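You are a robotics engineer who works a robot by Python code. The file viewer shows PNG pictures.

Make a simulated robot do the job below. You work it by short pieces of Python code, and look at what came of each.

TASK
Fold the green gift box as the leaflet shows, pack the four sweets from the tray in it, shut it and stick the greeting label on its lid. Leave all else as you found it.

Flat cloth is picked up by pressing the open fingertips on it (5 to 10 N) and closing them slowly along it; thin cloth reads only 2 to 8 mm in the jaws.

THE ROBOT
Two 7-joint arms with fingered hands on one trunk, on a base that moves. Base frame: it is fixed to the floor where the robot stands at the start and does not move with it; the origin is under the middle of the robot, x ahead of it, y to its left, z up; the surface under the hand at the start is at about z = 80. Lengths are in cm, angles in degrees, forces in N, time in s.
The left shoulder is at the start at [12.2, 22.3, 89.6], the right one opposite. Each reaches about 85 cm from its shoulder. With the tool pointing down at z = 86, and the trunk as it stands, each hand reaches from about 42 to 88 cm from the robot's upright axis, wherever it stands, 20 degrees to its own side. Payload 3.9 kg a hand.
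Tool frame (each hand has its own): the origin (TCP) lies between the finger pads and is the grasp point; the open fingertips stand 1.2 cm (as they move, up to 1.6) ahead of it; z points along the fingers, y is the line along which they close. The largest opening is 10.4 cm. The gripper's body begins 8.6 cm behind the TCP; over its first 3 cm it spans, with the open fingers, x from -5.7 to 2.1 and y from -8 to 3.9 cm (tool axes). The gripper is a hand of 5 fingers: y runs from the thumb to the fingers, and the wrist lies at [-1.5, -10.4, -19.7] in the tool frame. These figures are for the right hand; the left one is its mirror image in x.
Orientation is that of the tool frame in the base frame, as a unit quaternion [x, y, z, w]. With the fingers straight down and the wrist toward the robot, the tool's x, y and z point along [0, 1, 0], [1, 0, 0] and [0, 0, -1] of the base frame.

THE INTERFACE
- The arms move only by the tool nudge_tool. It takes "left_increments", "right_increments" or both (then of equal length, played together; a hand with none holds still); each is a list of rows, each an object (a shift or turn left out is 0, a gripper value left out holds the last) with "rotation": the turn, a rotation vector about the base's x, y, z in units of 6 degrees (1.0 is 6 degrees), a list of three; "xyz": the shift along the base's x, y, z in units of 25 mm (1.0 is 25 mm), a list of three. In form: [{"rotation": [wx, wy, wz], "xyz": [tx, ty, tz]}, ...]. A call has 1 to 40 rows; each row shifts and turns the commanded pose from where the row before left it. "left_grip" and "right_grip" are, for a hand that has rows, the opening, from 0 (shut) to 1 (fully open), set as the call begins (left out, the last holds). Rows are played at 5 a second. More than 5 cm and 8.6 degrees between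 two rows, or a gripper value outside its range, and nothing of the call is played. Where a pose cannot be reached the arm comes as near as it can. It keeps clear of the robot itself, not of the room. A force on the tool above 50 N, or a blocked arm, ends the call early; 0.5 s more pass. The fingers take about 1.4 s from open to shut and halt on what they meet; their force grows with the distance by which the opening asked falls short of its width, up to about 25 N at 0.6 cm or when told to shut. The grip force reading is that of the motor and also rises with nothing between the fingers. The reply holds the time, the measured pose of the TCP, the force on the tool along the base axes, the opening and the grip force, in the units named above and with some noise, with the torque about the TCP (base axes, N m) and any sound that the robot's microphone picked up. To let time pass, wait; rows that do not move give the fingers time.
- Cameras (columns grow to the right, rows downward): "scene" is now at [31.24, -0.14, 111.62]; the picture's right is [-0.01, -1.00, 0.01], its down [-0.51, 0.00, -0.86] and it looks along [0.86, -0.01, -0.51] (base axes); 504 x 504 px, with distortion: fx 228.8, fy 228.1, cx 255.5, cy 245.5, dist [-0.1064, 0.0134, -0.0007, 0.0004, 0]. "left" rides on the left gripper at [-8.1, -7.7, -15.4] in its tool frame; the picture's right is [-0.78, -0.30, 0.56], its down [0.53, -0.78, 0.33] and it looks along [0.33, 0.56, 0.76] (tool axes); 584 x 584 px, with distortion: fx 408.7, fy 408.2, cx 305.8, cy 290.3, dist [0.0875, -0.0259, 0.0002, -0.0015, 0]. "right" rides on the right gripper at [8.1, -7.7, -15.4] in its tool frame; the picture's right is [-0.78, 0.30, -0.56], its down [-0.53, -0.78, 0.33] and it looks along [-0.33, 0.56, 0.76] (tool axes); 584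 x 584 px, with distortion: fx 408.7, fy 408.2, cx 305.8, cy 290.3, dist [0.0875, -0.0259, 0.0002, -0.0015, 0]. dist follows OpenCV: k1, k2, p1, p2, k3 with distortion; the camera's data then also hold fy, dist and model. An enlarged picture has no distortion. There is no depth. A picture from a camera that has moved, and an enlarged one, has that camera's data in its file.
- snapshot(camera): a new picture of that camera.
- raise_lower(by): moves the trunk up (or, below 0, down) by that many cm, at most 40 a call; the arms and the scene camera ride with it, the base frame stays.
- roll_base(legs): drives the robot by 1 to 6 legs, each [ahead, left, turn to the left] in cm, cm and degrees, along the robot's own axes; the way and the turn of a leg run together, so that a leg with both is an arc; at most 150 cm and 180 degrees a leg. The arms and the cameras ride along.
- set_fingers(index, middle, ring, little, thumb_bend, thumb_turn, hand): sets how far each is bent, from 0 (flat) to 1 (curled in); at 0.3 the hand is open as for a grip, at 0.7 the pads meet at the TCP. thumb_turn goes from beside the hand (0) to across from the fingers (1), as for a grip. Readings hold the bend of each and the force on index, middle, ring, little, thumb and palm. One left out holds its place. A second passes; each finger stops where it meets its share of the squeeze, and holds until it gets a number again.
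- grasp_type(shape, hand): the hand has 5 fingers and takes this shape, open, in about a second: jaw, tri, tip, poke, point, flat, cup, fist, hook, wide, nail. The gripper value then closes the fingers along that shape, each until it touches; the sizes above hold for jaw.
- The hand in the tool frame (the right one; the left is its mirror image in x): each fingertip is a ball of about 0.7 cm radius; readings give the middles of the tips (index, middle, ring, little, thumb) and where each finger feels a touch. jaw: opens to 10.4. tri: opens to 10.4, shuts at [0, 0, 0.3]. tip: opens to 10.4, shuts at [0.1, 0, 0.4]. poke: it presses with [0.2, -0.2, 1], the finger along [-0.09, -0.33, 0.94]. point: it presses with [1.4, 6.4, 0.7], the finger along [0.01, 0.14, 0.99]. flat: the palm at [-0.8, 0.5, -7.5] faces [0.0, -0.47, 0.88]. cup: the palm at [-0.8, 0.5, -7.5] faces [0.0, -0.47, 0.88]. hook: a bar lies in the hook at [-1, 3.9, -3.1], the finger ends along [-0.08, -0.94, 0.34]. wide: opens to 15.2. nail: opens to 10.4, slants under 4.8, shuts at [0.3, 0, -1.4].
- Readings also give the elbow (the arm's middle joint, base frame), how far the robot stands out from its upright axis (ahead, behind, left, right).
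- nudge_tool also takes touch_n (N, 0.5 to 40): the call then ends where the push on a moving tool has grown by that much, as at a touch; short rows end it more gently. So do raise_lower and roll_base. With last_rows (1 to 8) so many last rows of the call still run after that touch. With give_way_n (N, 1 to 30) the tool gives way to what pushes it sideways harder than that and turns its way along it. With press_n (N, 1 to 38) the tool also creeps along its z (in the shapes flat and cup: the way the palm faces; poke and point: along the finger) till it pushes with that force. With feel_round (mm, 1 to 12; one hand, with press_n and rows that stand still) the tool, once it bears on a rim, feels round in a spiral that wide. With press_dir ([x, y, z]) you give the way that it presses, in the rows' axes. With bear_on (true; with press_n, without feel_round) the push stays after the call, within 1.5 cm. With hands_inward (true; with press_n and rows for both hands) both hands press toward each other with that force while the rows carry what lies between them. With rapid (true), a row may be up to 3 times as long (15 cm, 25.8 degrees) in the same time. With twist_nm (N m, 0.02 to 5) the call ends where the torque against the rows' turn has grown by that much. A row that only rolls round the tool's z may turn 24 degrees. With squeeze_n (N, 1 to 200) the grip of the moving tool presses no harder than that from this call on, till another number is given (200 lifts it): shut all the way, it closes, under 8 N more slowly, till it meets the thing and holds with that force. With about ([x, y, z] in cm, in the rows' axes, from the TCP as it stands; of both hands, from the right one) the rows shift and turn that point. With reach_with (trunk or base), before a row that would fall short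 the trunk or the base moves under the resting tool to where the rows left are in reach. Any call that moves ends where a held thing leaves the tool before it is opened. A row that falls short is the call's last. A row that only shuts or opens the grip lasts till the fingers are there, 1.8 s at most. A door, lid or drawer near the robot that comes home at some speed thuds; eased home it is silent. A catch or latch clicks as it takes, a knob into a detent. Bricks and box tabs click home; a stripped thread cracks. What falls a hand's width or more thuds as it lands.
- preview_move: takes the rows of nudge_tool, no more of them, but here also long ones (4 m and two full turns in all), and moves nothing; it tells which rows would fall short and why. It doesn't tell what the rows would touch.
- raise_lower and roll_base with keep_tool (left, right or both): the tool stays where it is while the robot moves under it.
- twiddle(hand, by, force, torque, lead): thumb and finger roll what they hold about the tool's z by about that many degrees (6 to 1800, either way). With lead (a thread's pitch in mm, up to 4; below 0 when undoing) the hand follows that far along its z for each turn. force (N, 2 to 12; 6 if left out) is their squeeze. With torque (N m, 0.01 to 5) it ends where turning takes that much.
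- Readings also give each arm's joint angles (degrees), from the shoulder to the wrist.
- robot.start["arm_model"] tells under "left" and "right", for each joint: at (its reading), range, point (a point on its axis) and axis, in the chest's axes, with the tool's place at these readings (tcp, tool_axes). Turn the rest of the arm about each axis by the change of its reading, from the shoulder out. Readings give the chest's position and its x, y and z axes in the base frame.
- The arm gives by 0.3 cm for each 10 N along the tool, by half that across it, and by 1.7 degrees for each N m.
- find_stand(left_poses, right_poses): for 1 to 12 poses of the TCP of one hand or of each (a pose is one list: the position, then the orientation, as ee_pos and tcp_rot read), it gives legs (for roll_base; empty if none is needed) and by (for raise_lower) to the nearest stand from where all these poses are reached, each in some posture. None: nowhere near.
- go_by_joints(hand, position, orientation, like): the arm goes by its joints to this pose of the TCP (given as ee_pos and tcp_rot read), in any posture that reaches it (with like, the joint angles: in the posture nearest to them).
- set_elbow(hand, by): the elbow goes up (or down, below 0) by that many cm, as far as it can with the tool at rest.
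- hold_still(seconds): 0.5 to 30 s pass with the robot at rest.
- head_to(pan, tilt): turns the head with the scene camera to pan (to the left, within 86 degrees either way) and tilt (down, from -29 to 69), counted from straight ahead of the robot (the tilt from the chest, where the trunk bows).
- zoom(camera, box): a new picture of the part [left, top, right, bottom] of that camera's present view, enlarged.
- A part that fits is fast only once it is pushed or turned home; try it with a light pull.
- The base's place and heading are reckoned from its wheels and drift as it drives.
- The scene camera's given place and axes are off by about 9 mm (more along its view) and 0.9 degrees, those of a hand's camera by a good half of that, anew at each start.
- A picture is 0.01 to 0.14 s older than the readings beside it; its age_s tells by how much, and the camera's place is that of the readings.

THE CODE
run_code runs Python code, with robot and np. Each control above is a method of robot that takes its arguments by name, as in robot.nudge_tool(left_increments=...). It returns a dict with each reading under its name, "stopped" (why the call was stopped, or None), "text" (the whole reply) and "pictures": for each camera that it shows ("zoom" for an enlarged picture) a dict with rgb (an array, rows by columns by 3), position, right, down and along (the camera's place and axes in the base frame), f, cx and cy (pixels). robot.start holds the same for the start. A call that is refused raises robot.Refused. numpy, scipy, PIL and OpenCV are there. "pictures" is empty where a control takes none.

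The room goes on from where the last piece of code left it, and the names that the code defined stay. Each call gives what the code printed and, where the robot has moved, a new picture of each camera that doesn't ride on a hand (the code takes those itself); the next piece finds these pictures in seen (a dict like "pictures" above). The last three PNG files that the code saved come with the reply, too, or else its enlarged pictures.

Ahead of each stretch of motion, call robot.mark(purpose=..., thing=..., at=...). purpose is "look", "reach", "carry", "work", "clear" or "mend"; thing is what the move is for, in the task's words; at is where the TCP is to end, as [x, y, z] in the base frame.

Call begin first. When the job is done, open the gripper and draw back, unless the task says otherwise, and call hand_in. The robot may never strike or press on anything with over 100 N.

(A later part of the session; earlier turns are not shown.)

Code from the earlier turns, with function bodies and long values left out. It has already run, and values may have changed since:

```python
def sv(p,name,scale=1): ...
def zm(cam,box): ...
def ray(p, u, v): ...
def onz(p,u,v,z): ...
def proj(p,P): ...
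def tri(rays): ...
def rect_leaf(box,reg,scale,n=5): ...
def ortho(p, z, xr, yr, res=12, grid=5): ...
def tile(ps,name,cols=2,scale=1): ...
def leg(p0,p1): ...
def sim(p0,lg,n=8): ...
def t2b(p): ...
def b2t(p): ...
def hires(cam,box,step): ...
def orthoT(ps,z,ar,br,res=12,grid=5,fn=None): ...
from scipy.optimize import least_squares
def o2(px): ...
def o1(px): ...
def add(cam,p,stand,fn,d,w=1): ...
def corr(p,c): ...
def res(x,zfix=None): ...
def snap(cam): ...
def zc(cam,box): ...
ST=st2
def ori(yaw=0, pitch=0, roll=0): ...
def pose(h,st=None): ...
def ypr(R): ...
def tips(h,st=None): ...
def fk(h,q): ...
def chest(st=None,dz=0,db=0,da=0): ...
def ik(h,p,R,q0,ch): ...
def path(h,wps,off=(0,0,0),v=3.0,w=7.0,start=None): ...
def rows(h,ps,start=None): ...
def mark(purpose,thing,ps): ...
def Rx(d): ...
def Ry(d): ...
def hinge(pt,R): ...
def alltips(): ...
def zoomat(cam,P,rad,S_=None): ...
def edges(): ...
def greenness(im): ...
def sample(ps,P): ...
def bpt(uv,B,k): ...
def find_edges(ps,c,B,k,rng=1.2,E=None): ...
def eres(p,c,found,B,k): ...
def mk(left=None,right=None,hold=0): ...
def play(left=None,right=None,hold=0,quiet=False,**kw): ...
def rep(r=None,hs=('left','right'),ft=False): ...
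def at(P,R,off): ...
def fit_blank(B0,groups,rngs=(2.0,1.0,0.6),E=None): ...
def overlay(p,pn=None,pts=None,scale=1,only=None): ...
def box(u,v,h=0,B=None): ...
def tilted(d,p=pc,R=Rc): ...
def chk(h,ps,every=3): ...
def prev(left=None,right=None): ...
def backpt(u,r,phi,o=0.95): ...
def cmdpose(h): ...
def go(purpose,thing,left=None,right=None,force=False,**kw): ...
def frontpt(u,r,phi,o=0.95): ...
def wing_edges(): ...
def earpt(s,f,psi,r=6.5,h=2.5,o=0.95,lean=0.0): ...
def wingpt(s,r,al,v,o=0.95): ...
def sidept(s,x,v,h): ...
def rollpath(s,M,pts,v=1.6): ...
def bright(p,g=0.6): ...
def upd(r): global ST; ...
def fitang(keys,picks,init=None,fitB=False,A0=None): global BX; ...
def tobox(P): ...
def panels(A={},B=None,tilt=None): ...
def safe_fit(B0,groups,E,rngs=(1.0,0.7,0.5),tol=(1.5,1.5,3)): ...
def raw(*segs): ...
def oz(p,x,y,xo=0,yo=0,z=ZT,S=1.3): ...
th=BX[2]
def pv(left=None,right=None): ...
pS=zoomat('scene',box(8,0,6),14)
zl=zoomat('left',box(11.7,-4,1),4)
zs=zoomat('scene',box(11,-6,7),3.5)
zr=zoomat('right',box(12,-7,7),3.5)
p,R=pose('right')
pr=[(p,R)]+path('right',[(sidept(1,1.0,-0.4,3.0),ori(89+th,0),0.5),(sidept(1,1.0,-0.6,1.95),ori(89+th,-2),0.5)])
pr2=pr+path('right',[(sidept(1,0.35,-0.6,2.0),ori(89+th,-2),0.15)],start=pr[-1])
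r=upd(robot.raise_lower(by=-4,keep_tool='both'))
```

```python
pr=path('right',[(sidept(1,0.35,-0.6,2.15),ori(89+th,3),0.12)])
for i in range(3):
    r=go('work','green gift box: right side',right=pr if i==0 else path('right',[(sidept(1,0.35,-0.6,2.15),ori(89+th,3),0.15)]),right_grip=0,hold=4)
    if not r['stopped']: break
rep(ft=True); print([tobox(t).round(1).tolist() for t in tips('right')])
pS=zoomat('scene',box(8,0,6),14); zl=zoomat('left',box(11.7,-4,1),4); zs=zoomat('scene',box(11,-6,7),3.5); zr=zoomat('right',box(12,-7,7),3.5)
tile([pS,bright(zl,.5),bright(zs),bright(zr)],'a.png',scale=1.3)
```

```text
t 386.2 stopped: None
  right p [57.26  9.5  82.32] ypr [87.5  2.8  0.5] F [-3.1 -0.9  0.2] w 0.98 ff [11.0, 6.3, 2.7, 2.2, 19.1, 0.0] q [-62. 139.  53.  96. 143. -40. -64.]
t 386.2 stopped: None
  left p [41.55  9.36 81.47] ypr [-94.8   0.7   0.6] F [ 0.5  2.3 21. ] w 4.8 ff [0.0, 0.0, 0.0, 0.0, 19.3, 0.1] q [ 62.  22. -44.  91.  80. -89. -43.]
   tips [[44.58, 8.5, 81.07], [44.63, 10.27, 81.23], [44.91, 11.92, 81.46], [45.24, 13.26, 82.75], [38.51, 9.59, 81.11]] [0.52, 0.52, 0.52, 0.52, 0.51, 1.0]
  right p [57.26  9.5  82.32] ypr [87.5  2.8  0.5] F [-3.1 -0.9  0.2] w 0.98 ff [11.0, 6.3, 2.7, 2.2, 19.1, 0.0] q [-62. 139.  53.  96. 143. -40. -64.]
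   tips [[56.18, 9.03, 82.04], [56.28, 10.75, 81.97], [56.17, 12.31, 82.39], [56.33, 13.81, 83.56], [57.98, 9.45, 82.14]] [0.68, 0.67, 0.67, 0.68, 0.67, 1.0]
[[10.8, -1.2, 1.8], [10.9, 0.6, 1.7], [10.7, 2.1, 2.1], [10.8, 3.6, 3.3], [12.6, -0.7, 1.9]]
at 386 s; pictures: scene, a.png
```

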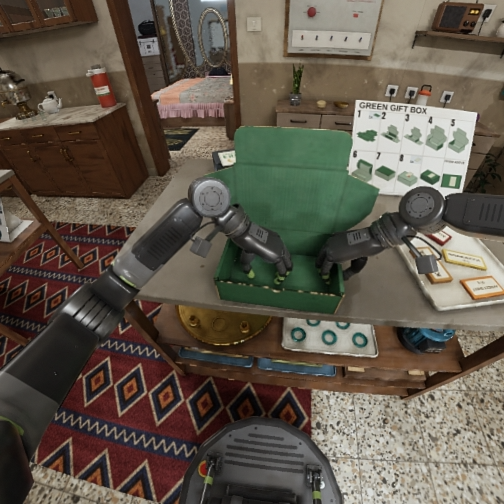

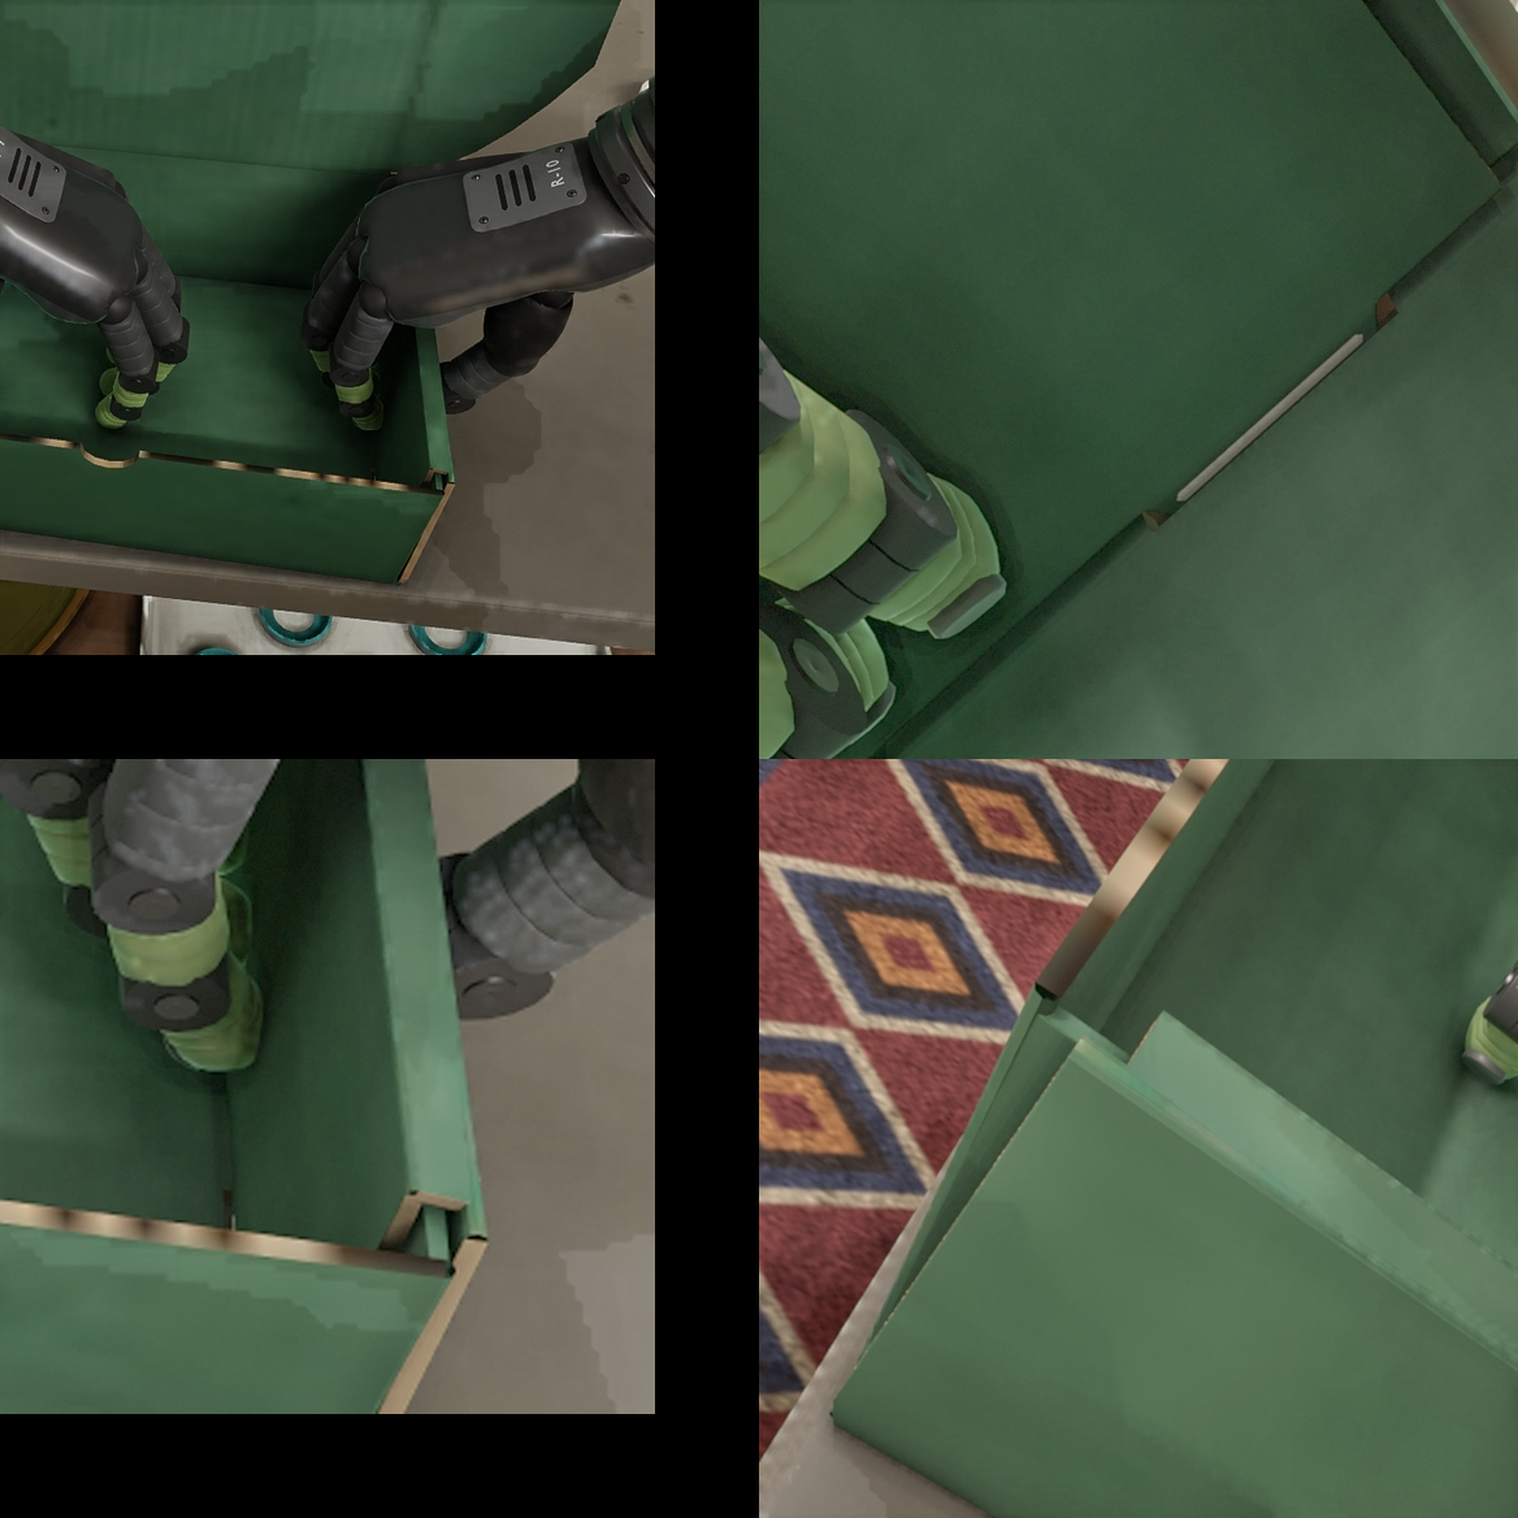

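```python
p,R=pose('right')
pr=path('right',[(p+[0.08,0,-0.55],ori(89+th,-3),0.1)])
r=go('work','green gift box: right side',right=pr,hold=3)
rep(ft=True); print([tobox(t).round(1).tolist() for t in tips('right')])
zl=zoomat('left',box(11.7,-4,1),4); zs=zoomat('scene',box(11,-6,7),3.5)
tile([bright(zl,.5),bright(zs)],'a.png',scale=1.3)
```

```text
SOUND>> heard: click, click
t 388.4 stopped: None
  right p [57.04  9.43 82.24] ypr [86.2 -2.7 -0.6] F [-2.7 -1.8 10.9] w 0.99 ff [11.6, 8.2, 3.1, 2.6, 22.1, 0.0] q [-58. 143.  49.  97. 139. -39. -58.]
   ['heard: click, click']
t 388.4 stopped: None
  left p [41.49  9.38 81.53] ypr [-94.8   0.7   0.8] F [ 2.1  1.8 20.2] w 4.72 ff [0.0, 0.0, 0.0, 0.0, 20.3, 0.0] q [ 62.  22. -44.  91.  80. -89. -43.]
   tips [[44.51, 8.52, 81.13], [44.57, 10.29, 81.29], [44.84, 11.94, 81.53], [45.18, 13.27, 82.82], [38.44, 9.61, 81.17]] [0.52, 0.52, 0.52, 0.52, 0.52, 1.0]
  right p [57.04  9.43 82.24] ypr [86.2 -2.7 -0.6] F [-2.7 -1.8 10.9] w 0.99 ff [11.6, 8.2, 3.1, 2.6, 22.1, 0.0] q [-58. 143.  49.  97. 139. -39. -58.]
   tips [[56.04, 8.99, 81.9], [56.05, 10.47, 81.9], [56.01, 12.26, 82.25], [56.15, 13.8, 83.45], [57.82, 9.46, 82.11]] [0.69, 0.68, 0.67, 0.69, 0.67, 1.0]
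   ['heard: click, click']
[[10.7, -1.2, 1.6], [10.6, 0.3, 1.7], [10.5, 2.1, 2.0], [10.6, 3.6, 3.2], [12.4, -0.7, 1.9]]
at 388 s; pictures: scene, a.png
```

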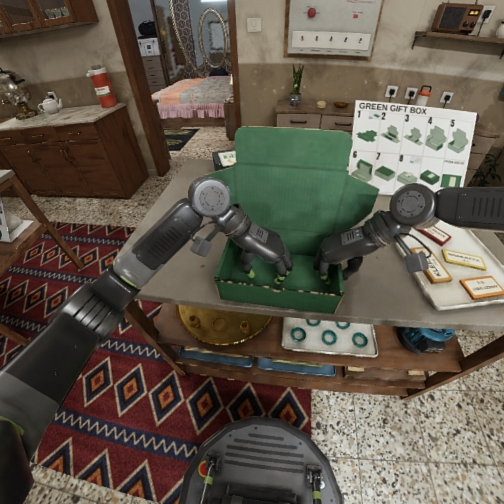

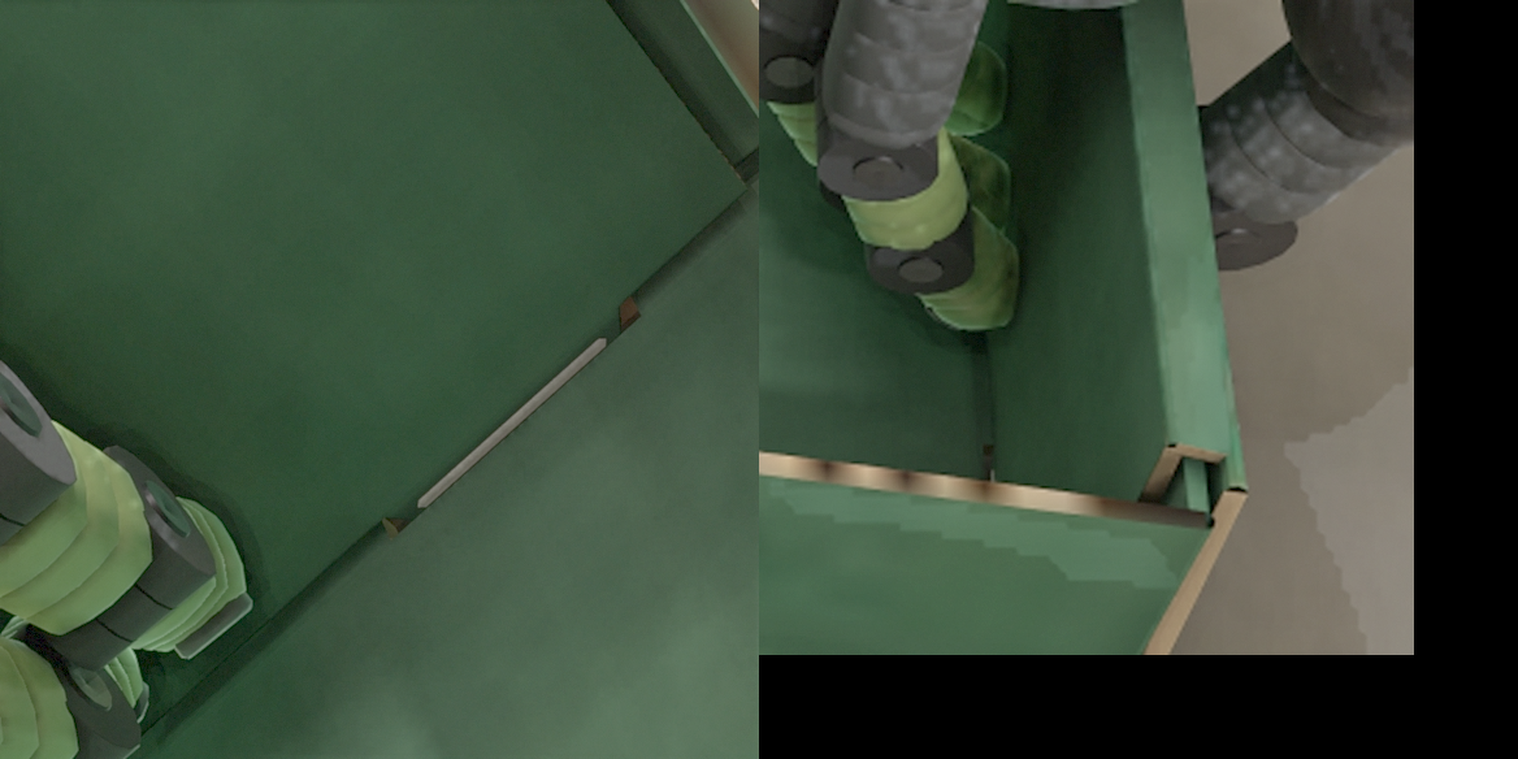

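```python
pT=zoomat('scene',np.array([91,20,81.]),20); pL=snap('left'); pR=snap('right'); zl=zoomat('scene',np.array([82,55,92.]),22)
tile([pT,pR,zl],'a.png',scale=1.4)
```

```text
at 388 s; pictures: a.png
```

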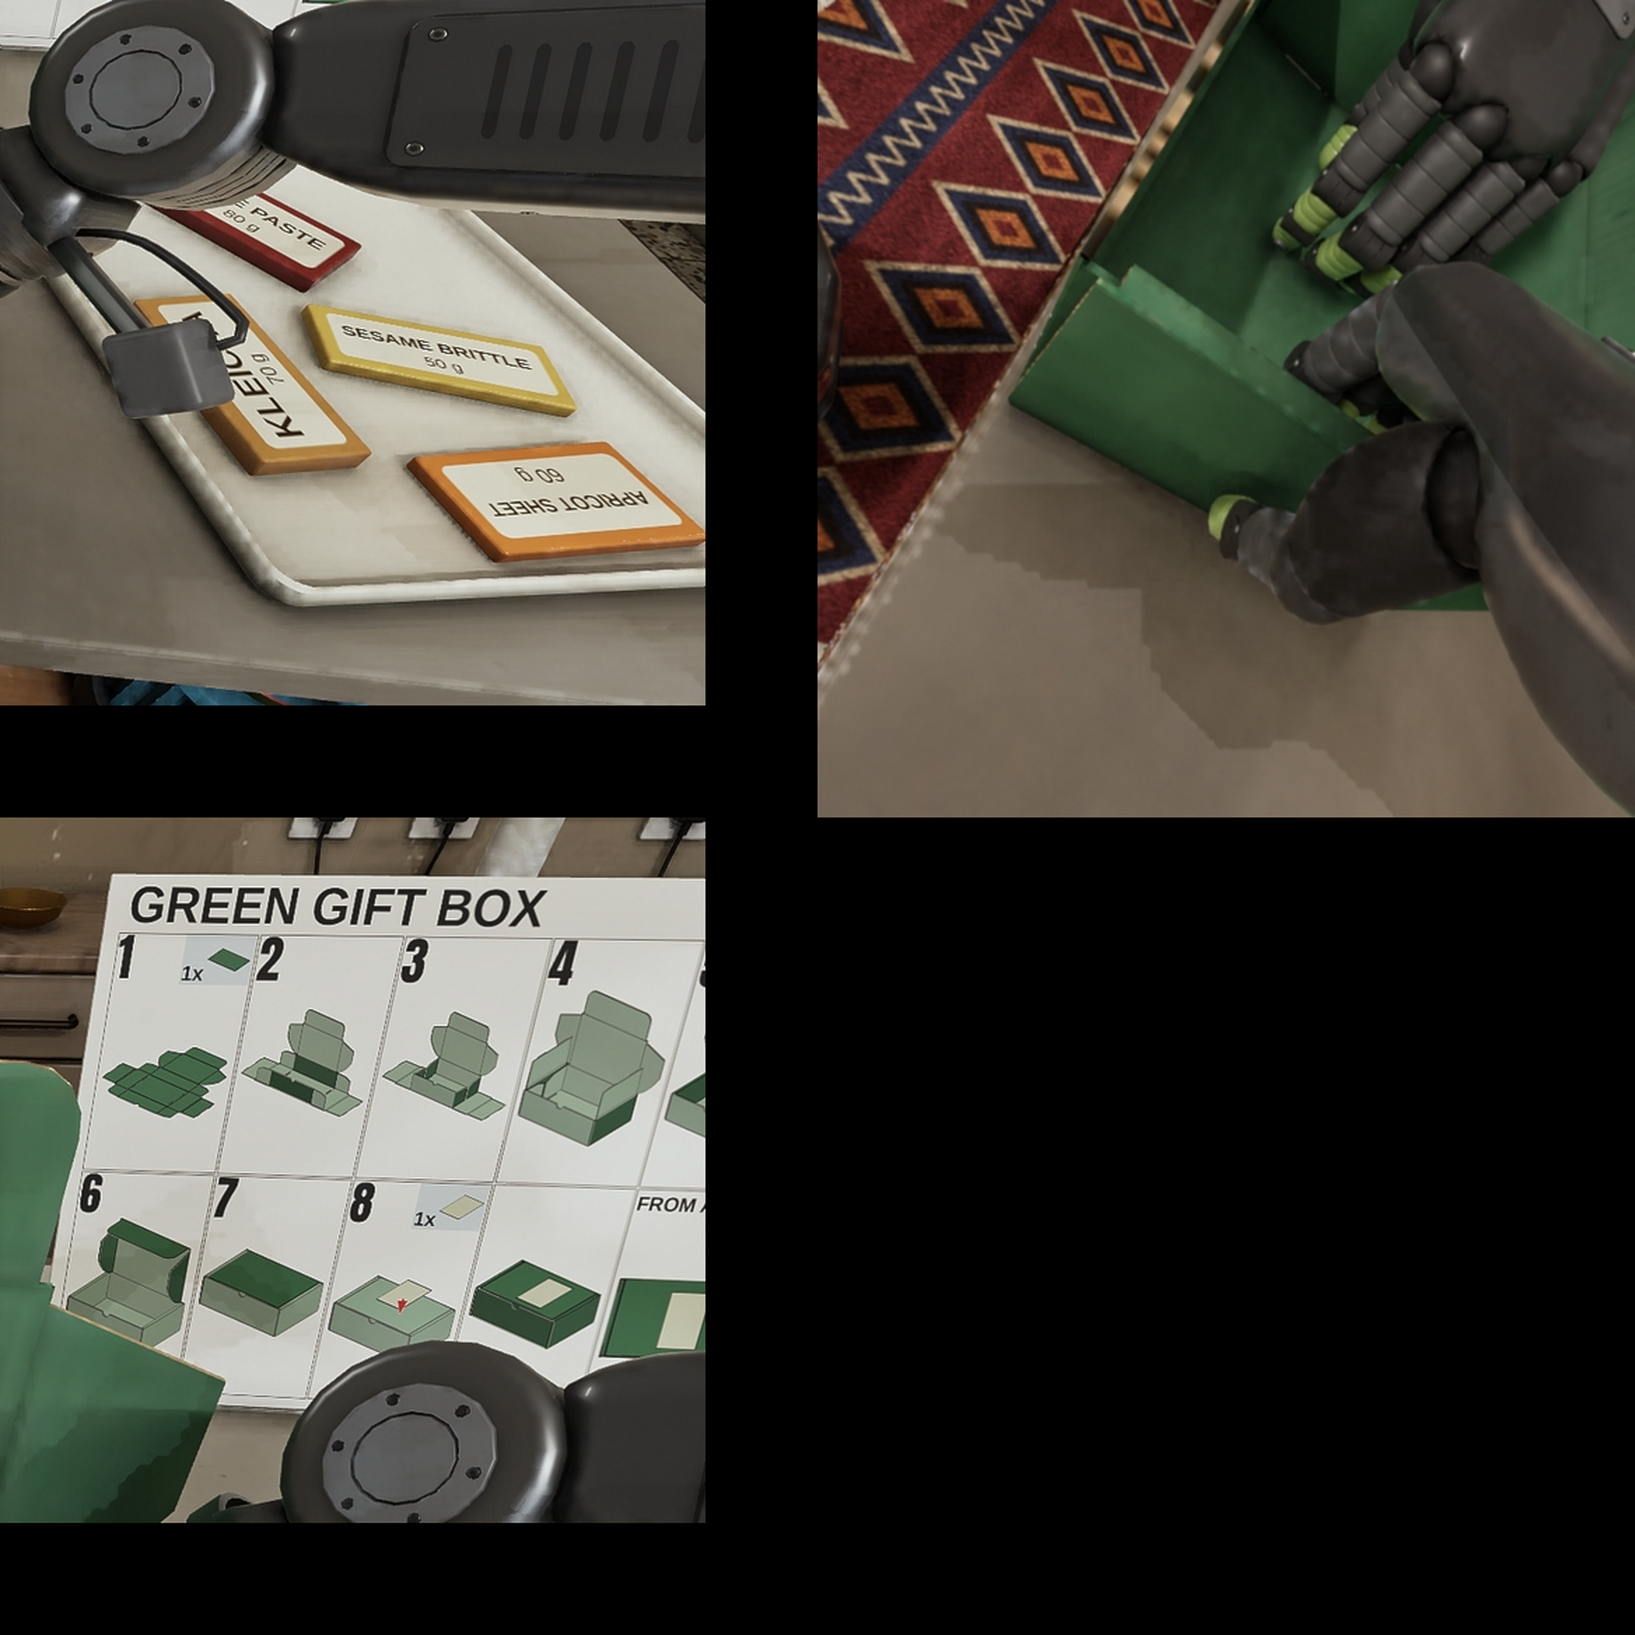

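```python
ZF=80.35
def bar(x):
    a,b,t,L,W,H=x; c,s=np.cos(np.radians(t)),np.sin(np.radians(t))
    P=np.array([[-L/2,-W/2],[L/2,-W/2],[L/2,W/2],[-L/2,W/2]])@np.array([[c,s],[-s,c]])+[a,b]
    return np.r_[np.c_[P,np.full(4,ZF+H)],np.c_[P,np.full(4,ZF)]]
def fitbar(x0,picks,fix=()):
    def f(x):
        P=bar(x); o=[]
        for p,sc,xo,yo,i,px in picks: o+=list((proj(p,t2b(P[i]))+0.5)*sc-0.5+[xo,yo]-np.array(px))
        return np.r_[o,[(x[k]-x0[k])*(100 if k in fix else 0.05) for k in range(6)]]
    s=least_squares(f,x0,loss='soft_l1',f_scale=3); print(s.x.round(2),'res',np.round(np.linalg.norm(s.fun[:-6].reshape(-1,2),axis=1))); return s.x
SW={}
q=lambda l:[(pT,1.4,0,0,i,px) for i,px in l]
SW['K']=fitbar([84,17,100,11,5,1.4],q([(2,(135,300)),(1,(235,293)),(0,(372,450)),(3,(252,459)),(7,(250,475)),(4,(358,467))]))
SW['S']=fitbar([95,20,-20,11,4,1.2],q([(3,(307,304)),(2,(545,346)),(1,(579,404)),(0,(333,358)),(4,(326,371)),(5,(571,417))]))
SW['A']=fitbar([94,11,10,9,6,1.2],q([(3,(412,453)),(2,(608,442)),(0,(498,548)),(4,(495,561)),(7,(405,465))]))
SW['D']=fitbar([89,30,-60,10,4.5,1.3],q([(1,(316,278)),(2,(363,243)),(5,(309,292))]),fix=(3,))
for k,x in SW.items(): print(k,bar(x)[:4,:2].round(1).tolist())
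print('tray',[b2t(onz(pT,x/1.4,y/1.4,81.8)).round(1) for x,y in [(290,598),(705,590),(50,285),(450,212),(705,420)]])
```

```text
[ 83.7   17.29 100.47  10.85   5.79   1.15] res [0. 1. 2. 6. 5. 1.]
[ 94.77  20.05 -10.01  11.08   4.28   0.76] res [2. 1. 3. 2. 3. 2.]
[95.39 11.26 10.85 10.12  5.36  0.61] res [2. 0. 5. 5. 3.]
[ 89.71  30.62 -49.71  10.     5.37   0.94] res [2. 0. 2.]
K [[87.5, 12.5], [85.6, 23.2], [79.9, 22.1], [81.8, 11.4]]
S [[88.9, 18.9], [99.8, 17.0], [100.6, 21.2], [89.7, 23.1]]
A [[90.9, 7.7], [100.9, 9.6], [99.9, 14.8], [89.9, 12.9]]
D [[84.4, 32.7], [90.9, 25.1], [95.0, 28.5], [88.5, 36.2]]
tray [array([79.7,  3.7, 81.8]), array([97.6,  6. , 81.8]), array([75.3, 22.5, 81.8]), array([100.9,  31.3,  81.8]), array([104.3,  16. ,  81.8])]
at 388 s; pictures: none, as the robot has not moved
```

```python
ANG={'B':87.5,'F':86.7,'eLF':90,'eLB':90,'eRF':90,'eRB':90,'wL':90,'iL':180,'wR':90,'iR':180,'lid':-3}
p,R=pose('right')
Rr=[(p+[0,0,0.1],R),(p+[0,0,0.3],R)]
Rr+=path('right',[(p+[0.2,0,8.6],ori(88,0),2.4),((72,11.3,92),ori(92,0),3.4),((83.9,16.5,88),ori(100,0),3.2)],start=Rr[-1])
p,R=pose('left')
L=[(p+[0,0,0.8],R)]
L+=path('left',[(p+[0.3,0,9.3],None,2.6),(box(-16,-1,13),ori(-88+th,-6),3.2),(box(-30,2,14),ori(-88+th,-14),3.2)],start=L[-1])
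chk('right',Rr,4); chk('left',L,4)
r=go('reach','sweets: kleicha',L,Rr,right_grip=0.70)
pT=zoomat('scene',np.array([91,20,81.]),20); pR=snap('right'); pS=zoomat('scene',box(0,2,10),26); pL=snap('left')
def ovb(p,ks,sc=1.3): return overlay(p,{k+str(i):bar(SW[k])[4*i:4*i+4] for k in ks for i in (0,1)},None,sc)
tile([ovb(pT,'KSAD'),ovb(pR,'KSAD'),overlay(pS,panels(ANG),None,1.3),overlay(pL,None,None,1.3)],'a.png')
```

```text
0 [-60. 142.  53.  98. 136. -41. -54.] 0.0 elb [ 87.  -9. 114.] wr [ 67.  10. 103.]
   4 [-56. 139.  58.  97. 138. -49. -54.] 0.0 elb [ 88. -11. 116.] wr [ 67.  10. 109.]
   8 [-53. 131.  58.  89. 143. -63. -68.] 0.0 elb [ 92. -14. 115.] wr [ 77.  12. 111.]
   12 [-57. 129.  55.  70. 148. -79. -88.] 0.0 elb [ 92. -14. 114.] wr [ 87.  16. 110.]
   15 [ -66.  137.   53.   43.  153.  -93. -108.] 0.01 elb [ 89. -10. 111.] wr [ 94.  20. 108.]
   0 [ 66.  24. -49.  91.  85. -86. -41.] 0.0 elb [11. -8. 90.] wr [ 31.  12. 102.]
   4 [ 79.  25. -52.  91.  94. -88. -35.] 0.0 elb [11. -6. 97.] wr [ 31.  12. 110.]
   8 [ 87.  41. -57.  90. 102. -92. -40.] 0.0 elb [  3.  -9. 101.] wr [ 21.  12. 114.]
   12 [ 97.  47. -69.  78. 106. -97. -57.] 0.0 elb [  0. -11. 106.] wr [ 12.  15. 116.]
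   13 [103.  49. -78.  73. 110. -96. -62.] 0.0 elb [ -0. -12. 108.] wr [ 10.  15. 116.]
   SOUND>> heard: click, click
t 392.8 stopped: None
  left p [15.61 13.61 94.11] ypr [-90.1 -13.3  -0.8] F [-0.3  0.4 -0.4] w 4.72 ff [0.0, 0.0, 0.1, 0.0, 0.1, 0.0] q [  89.   45.  -54.   75.   98. -106.  -58.]
  right p [83.86 16.72 88.08] ypr [99.7 -0.5  0.3] F [ 0.1 -0.3 -0.6] w 7.18 ff [0.0, 0.0, 0.0, 0.1, 0.0, 0.1] q [ -66.  135.   56.   45.  149.  -92. -106.]
   ['heard: click, click']
at 393 s; pictures: scene, a.png
```

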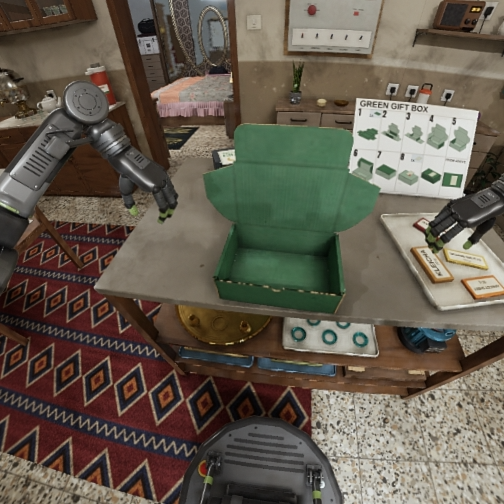

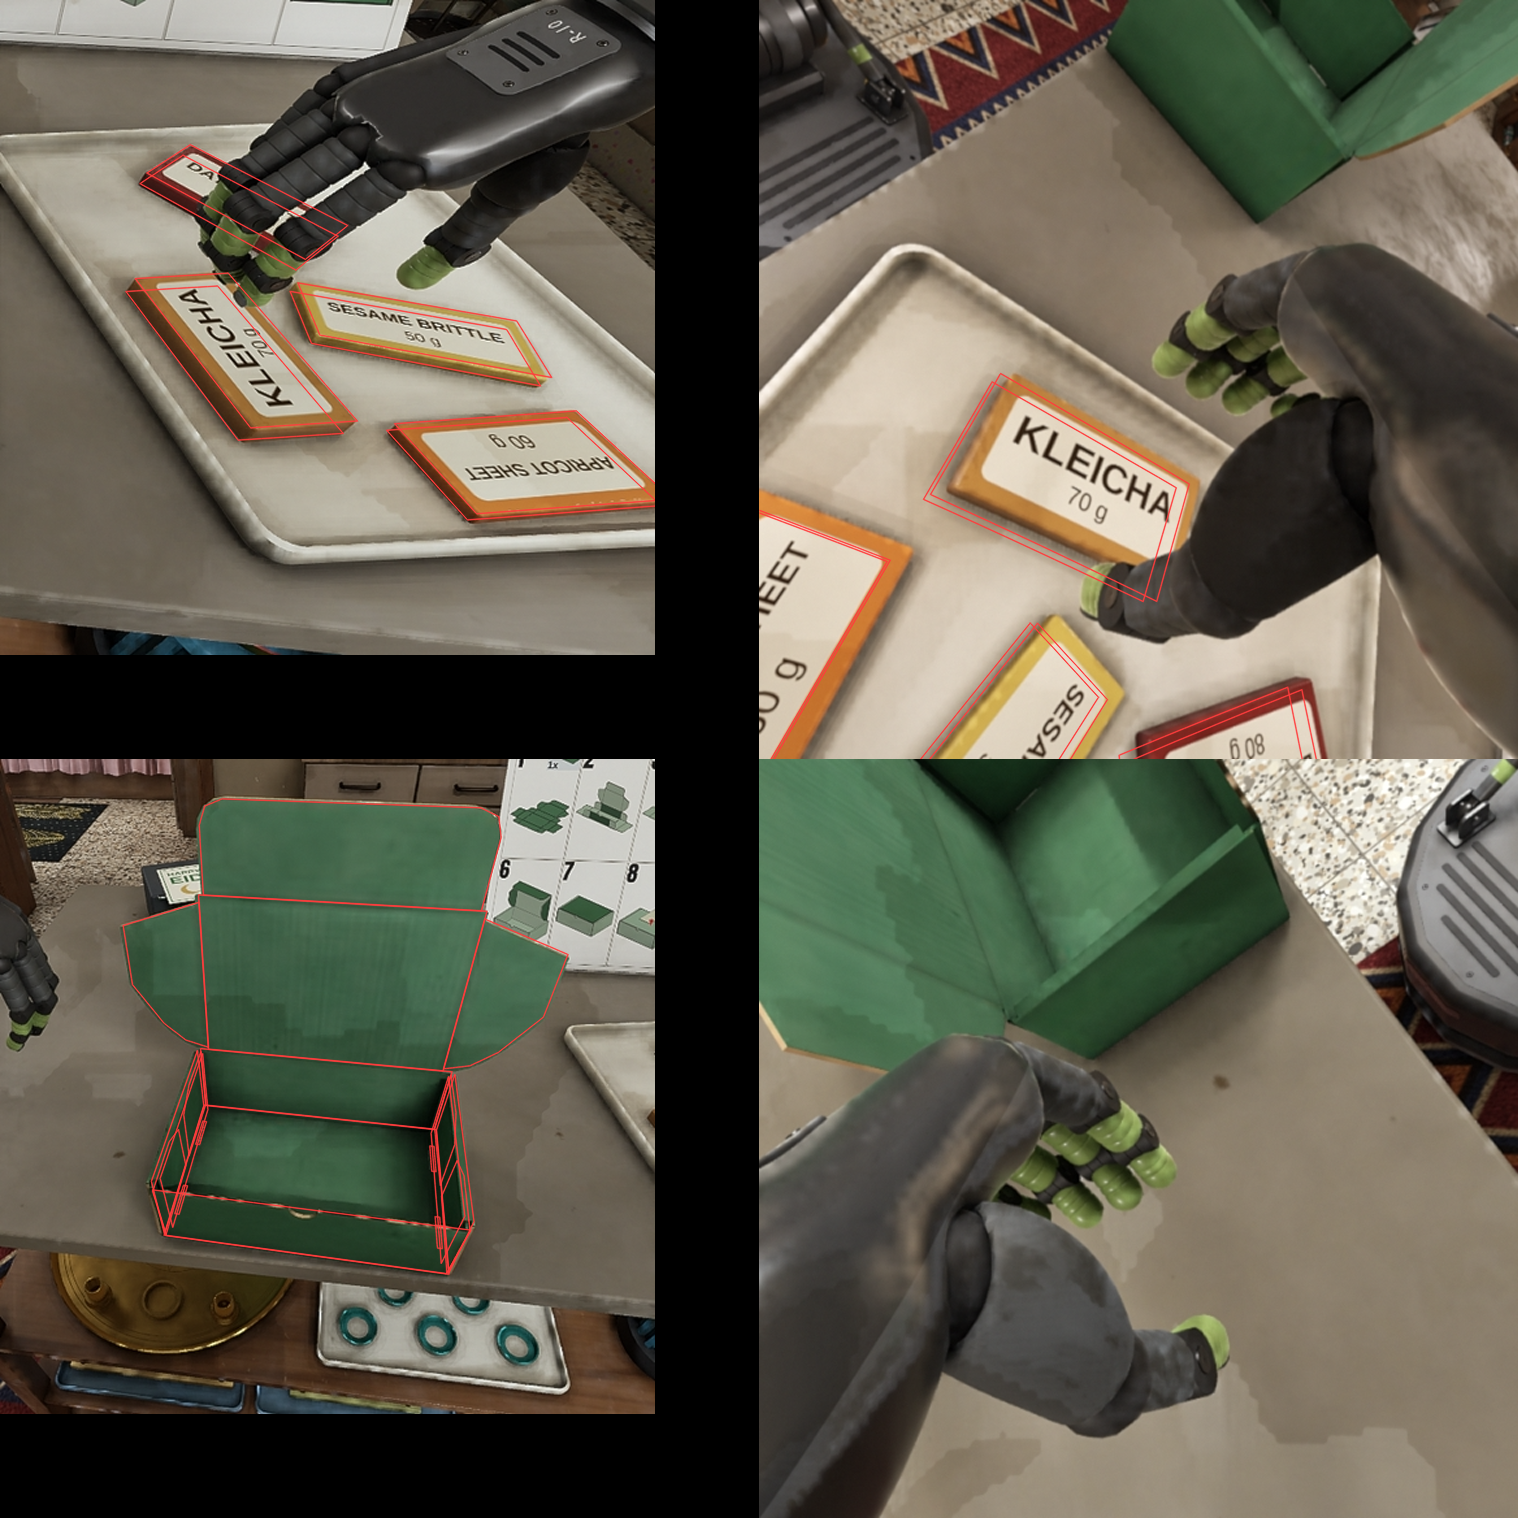

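```python
z1=zoomat('scene',box(-11.5,-1,3),7); z2=zoomat('scene',box(11.5,-1,3),7); z3=zoomat('left',box(11.7,0,1),7); z4=zoomat('right',box(-11.7,3,1),5)
tile([bright(z,.55) for z in (z1,z2,z3,z4)],'a.png',scale=1.35)
```

```text
at 393 s; pictures: a.png
```

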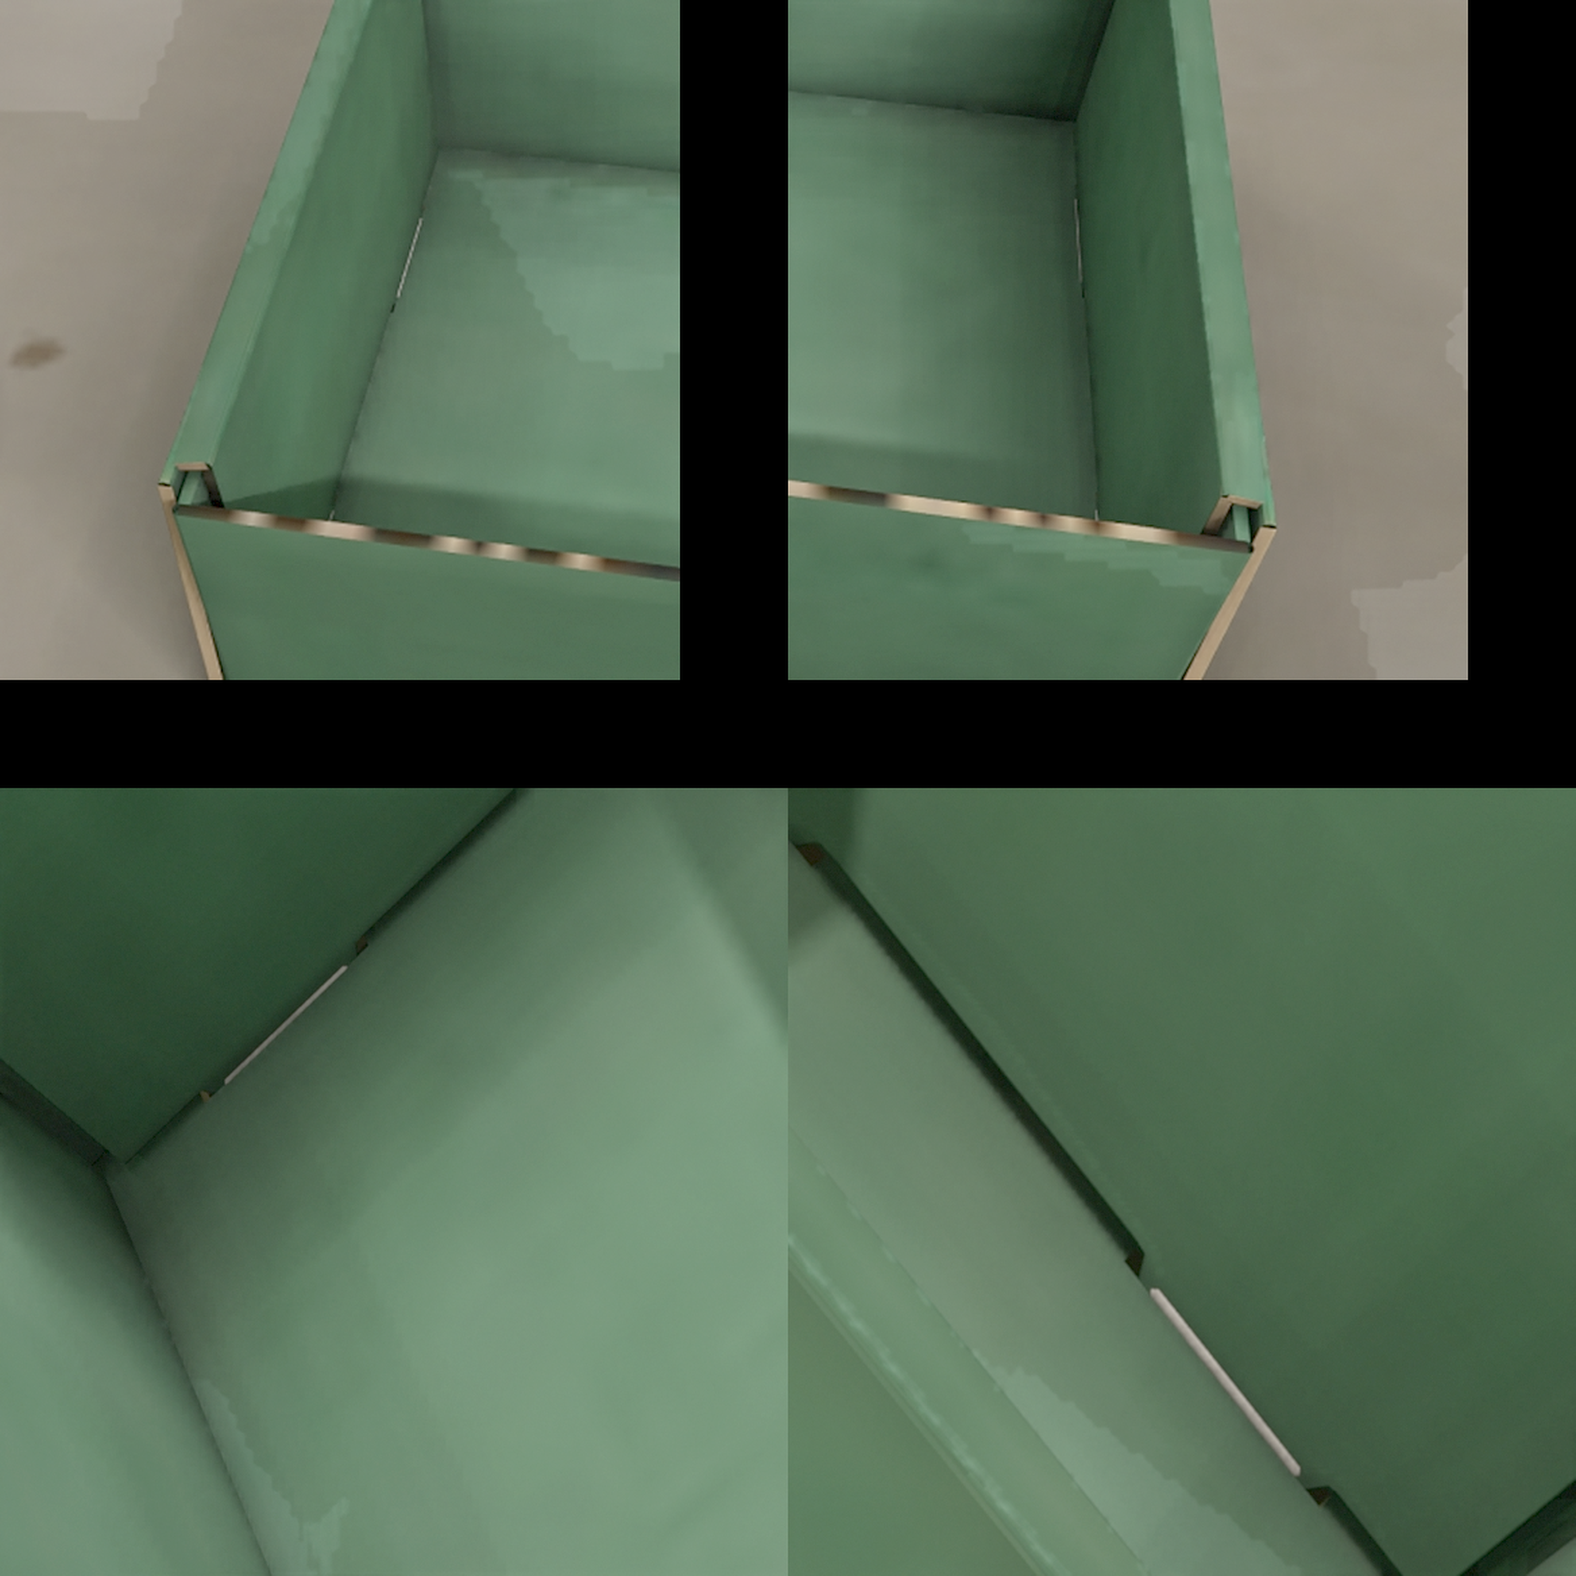

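```python
k1=zoomat('right',np.array([85,17,81.]),9); k2=zoomat('scene',np.array([89,16,81.]),11); k3=zc('right',[0,340,460,584])
tile([k1,k2,k3],'a.png',scale=1.35); print(k3['rgb'].shape)
```

```text
(584, 584, 3)
at 393 s; pictures: a.png
```

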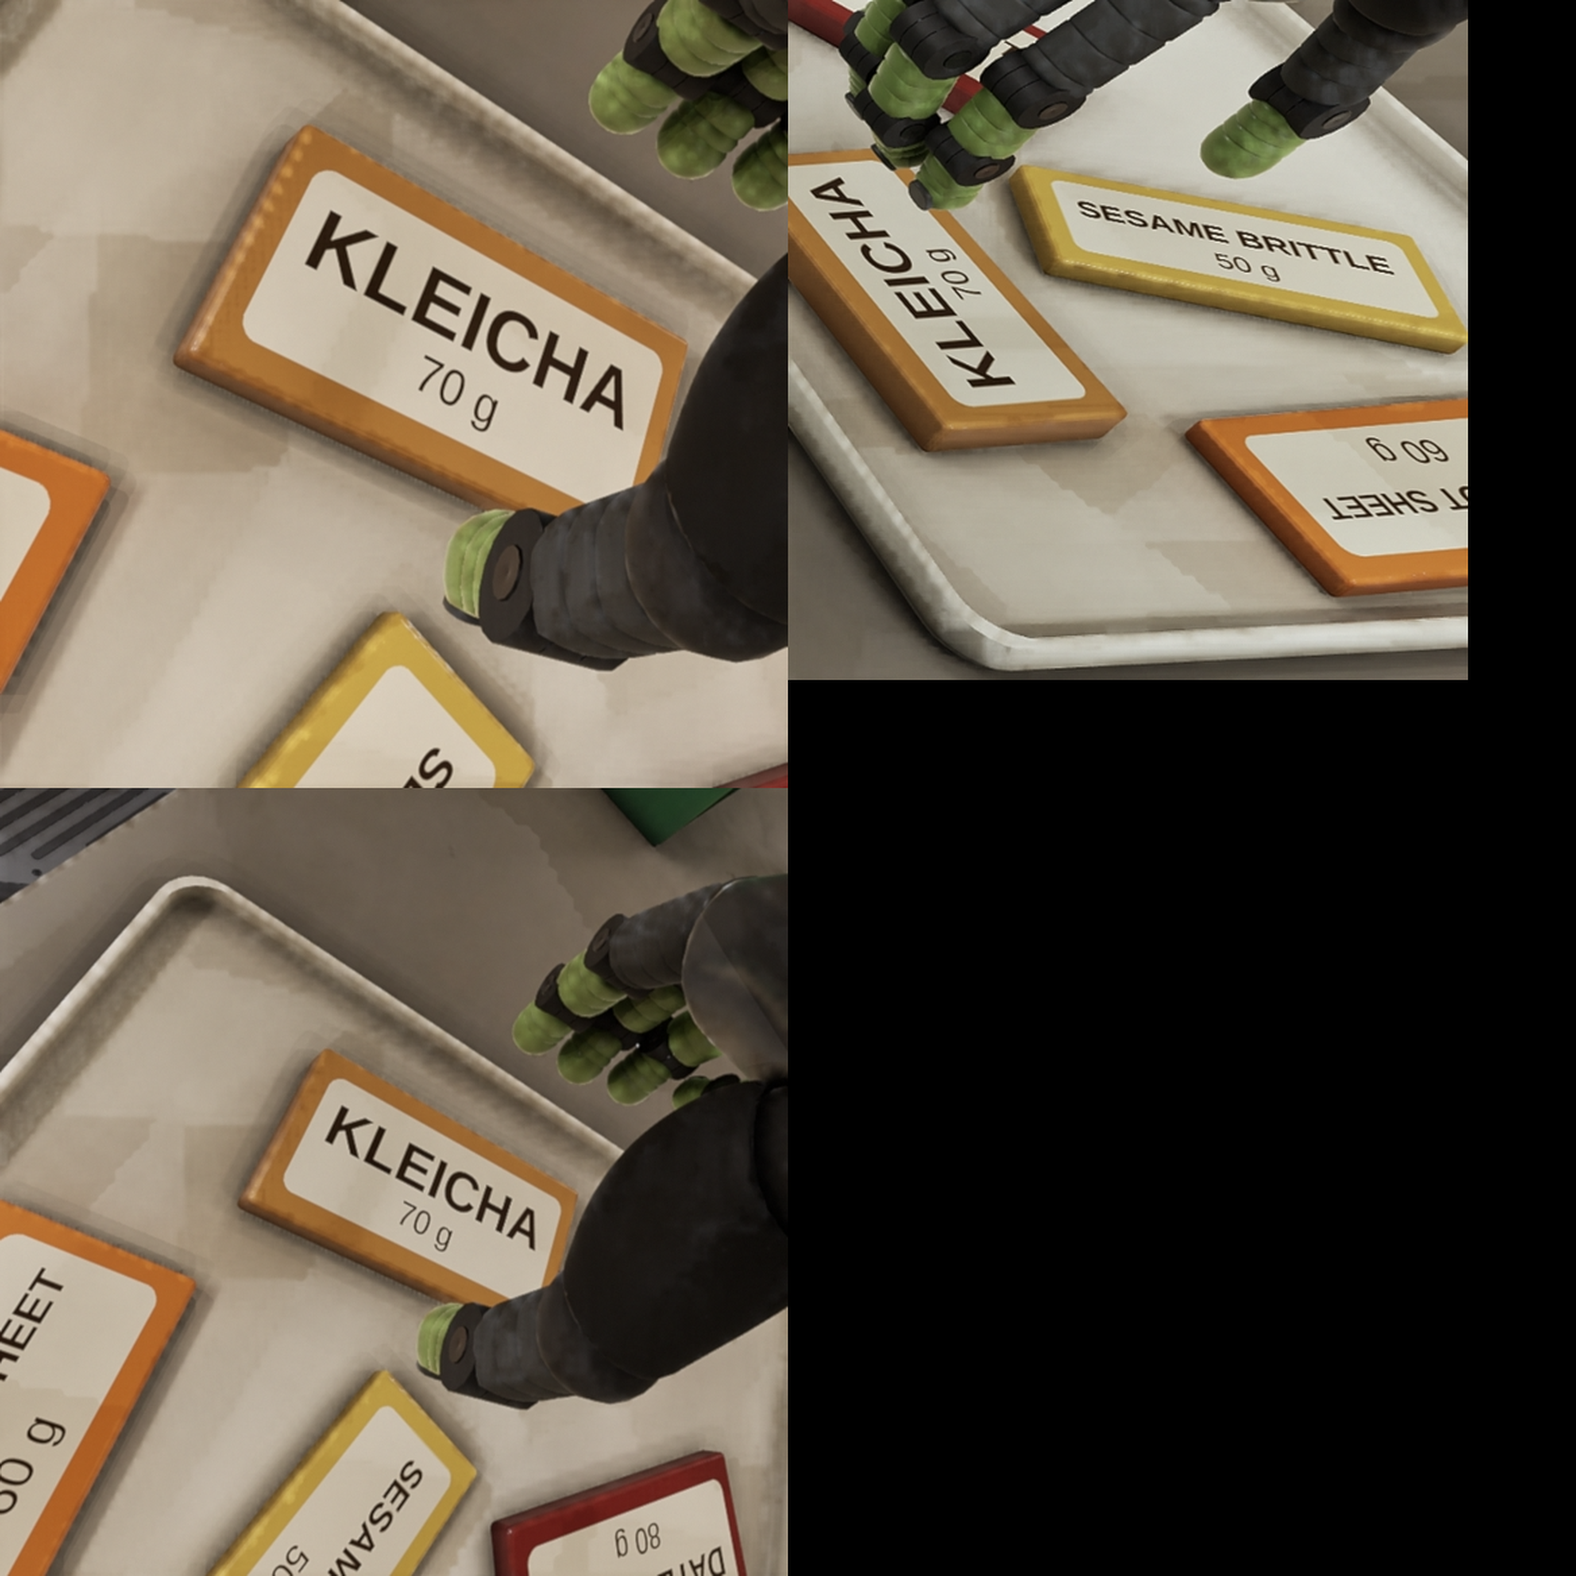

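```python
def T2(*obs):
    Am=np.zeros((3,3)); b=np.zeros(3); rs=[]
    for p,x,y,xo,yo,sc in obs:
        o,d=ray(p,(x-xo+.5)/sc-.5,(y-yo+.5)/sc-.5); d=d/np.linalg.norm(d); M=np.eye(3)-np.outer(d,d); Am+=M; b+=M@o; rs.append((o,M))
    X=np.linalg.solve(Am,b); return b2t(X).round(2),[round(float(np.linalg.norm(M@(X-o))),2) for o,M in rs]
s_=1.35
for nm,a,b in [('K fr',(245,337),(1083,396)),('K fl',(320,171),(958,405)),('S fl',(398,666),(1075,241)),('A bl',(49,490),(1248,434))]:
    print(nm,T2((k1,*a,0,0,s_),(k2,*b,788,0,s_)))
def oT(p,x,y,xo,yo,z,sc=1.35): return b2t(onz(p,(x-xo+.5)/sc-.5,(y-yo+.5)/sc-.5,z))[:2].round(2).tolist()
for z in (81.6,82.0):
    print(z,'K',[oT(k1,x,y,0,0,z) for x,y in [(306,125),(180,352),(688,343)]],'S',[oT(k3,x,y,0,788,z) for x,y in [(383,1371),(477,1472),(222,1565)]],'A',[oT(k3,x,y,0,788,z) for x,y in [(196,1282),(10,1203),(42,1570)]],'D',[oT(k3,x,y,0,788,z) for x,y in [(724,1460),(497,1538),(747,1570)]])
```

```text
K fr (array([86.2 , 13.25, 81.71]), [0.42, 0.42])
K fl (array([82.42, 12.41, 81.76]), [0.35, 0.35])
S fl (array([89.27, 19.63, 81.54]), [0.24, 0.24])
A bl (array([90.24, 12.28, 81.63]), [0.34, 0.34])
81.6 K [[81.51, 11.88], [86.91, 12.84], [79.32, 22.56]] S [[88.45, 19.2], [89.22, 23.48], [94.15, 18.03]] A [[89.35, 13.27], [90.27, 8.52], [95.78, 14.53]] D [[84.03, 32.98], [90.37, 25.01], [86.76, 35.33]]
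82.0 K [[81.72, 11.86], [87.02, 12.8], [79.57, 22.34]] S [[88.53, 19.05], [89.29, 23.24], [94.13, 17.9]] A [[89.42, 13.22], [90.32, 8.56], [95.73, 14.46]] D [[84.2, 32.57], [90.42, 24.75], [86.88, 34.88]]
at 393 s; pictures: none, as the robot has not moved
```

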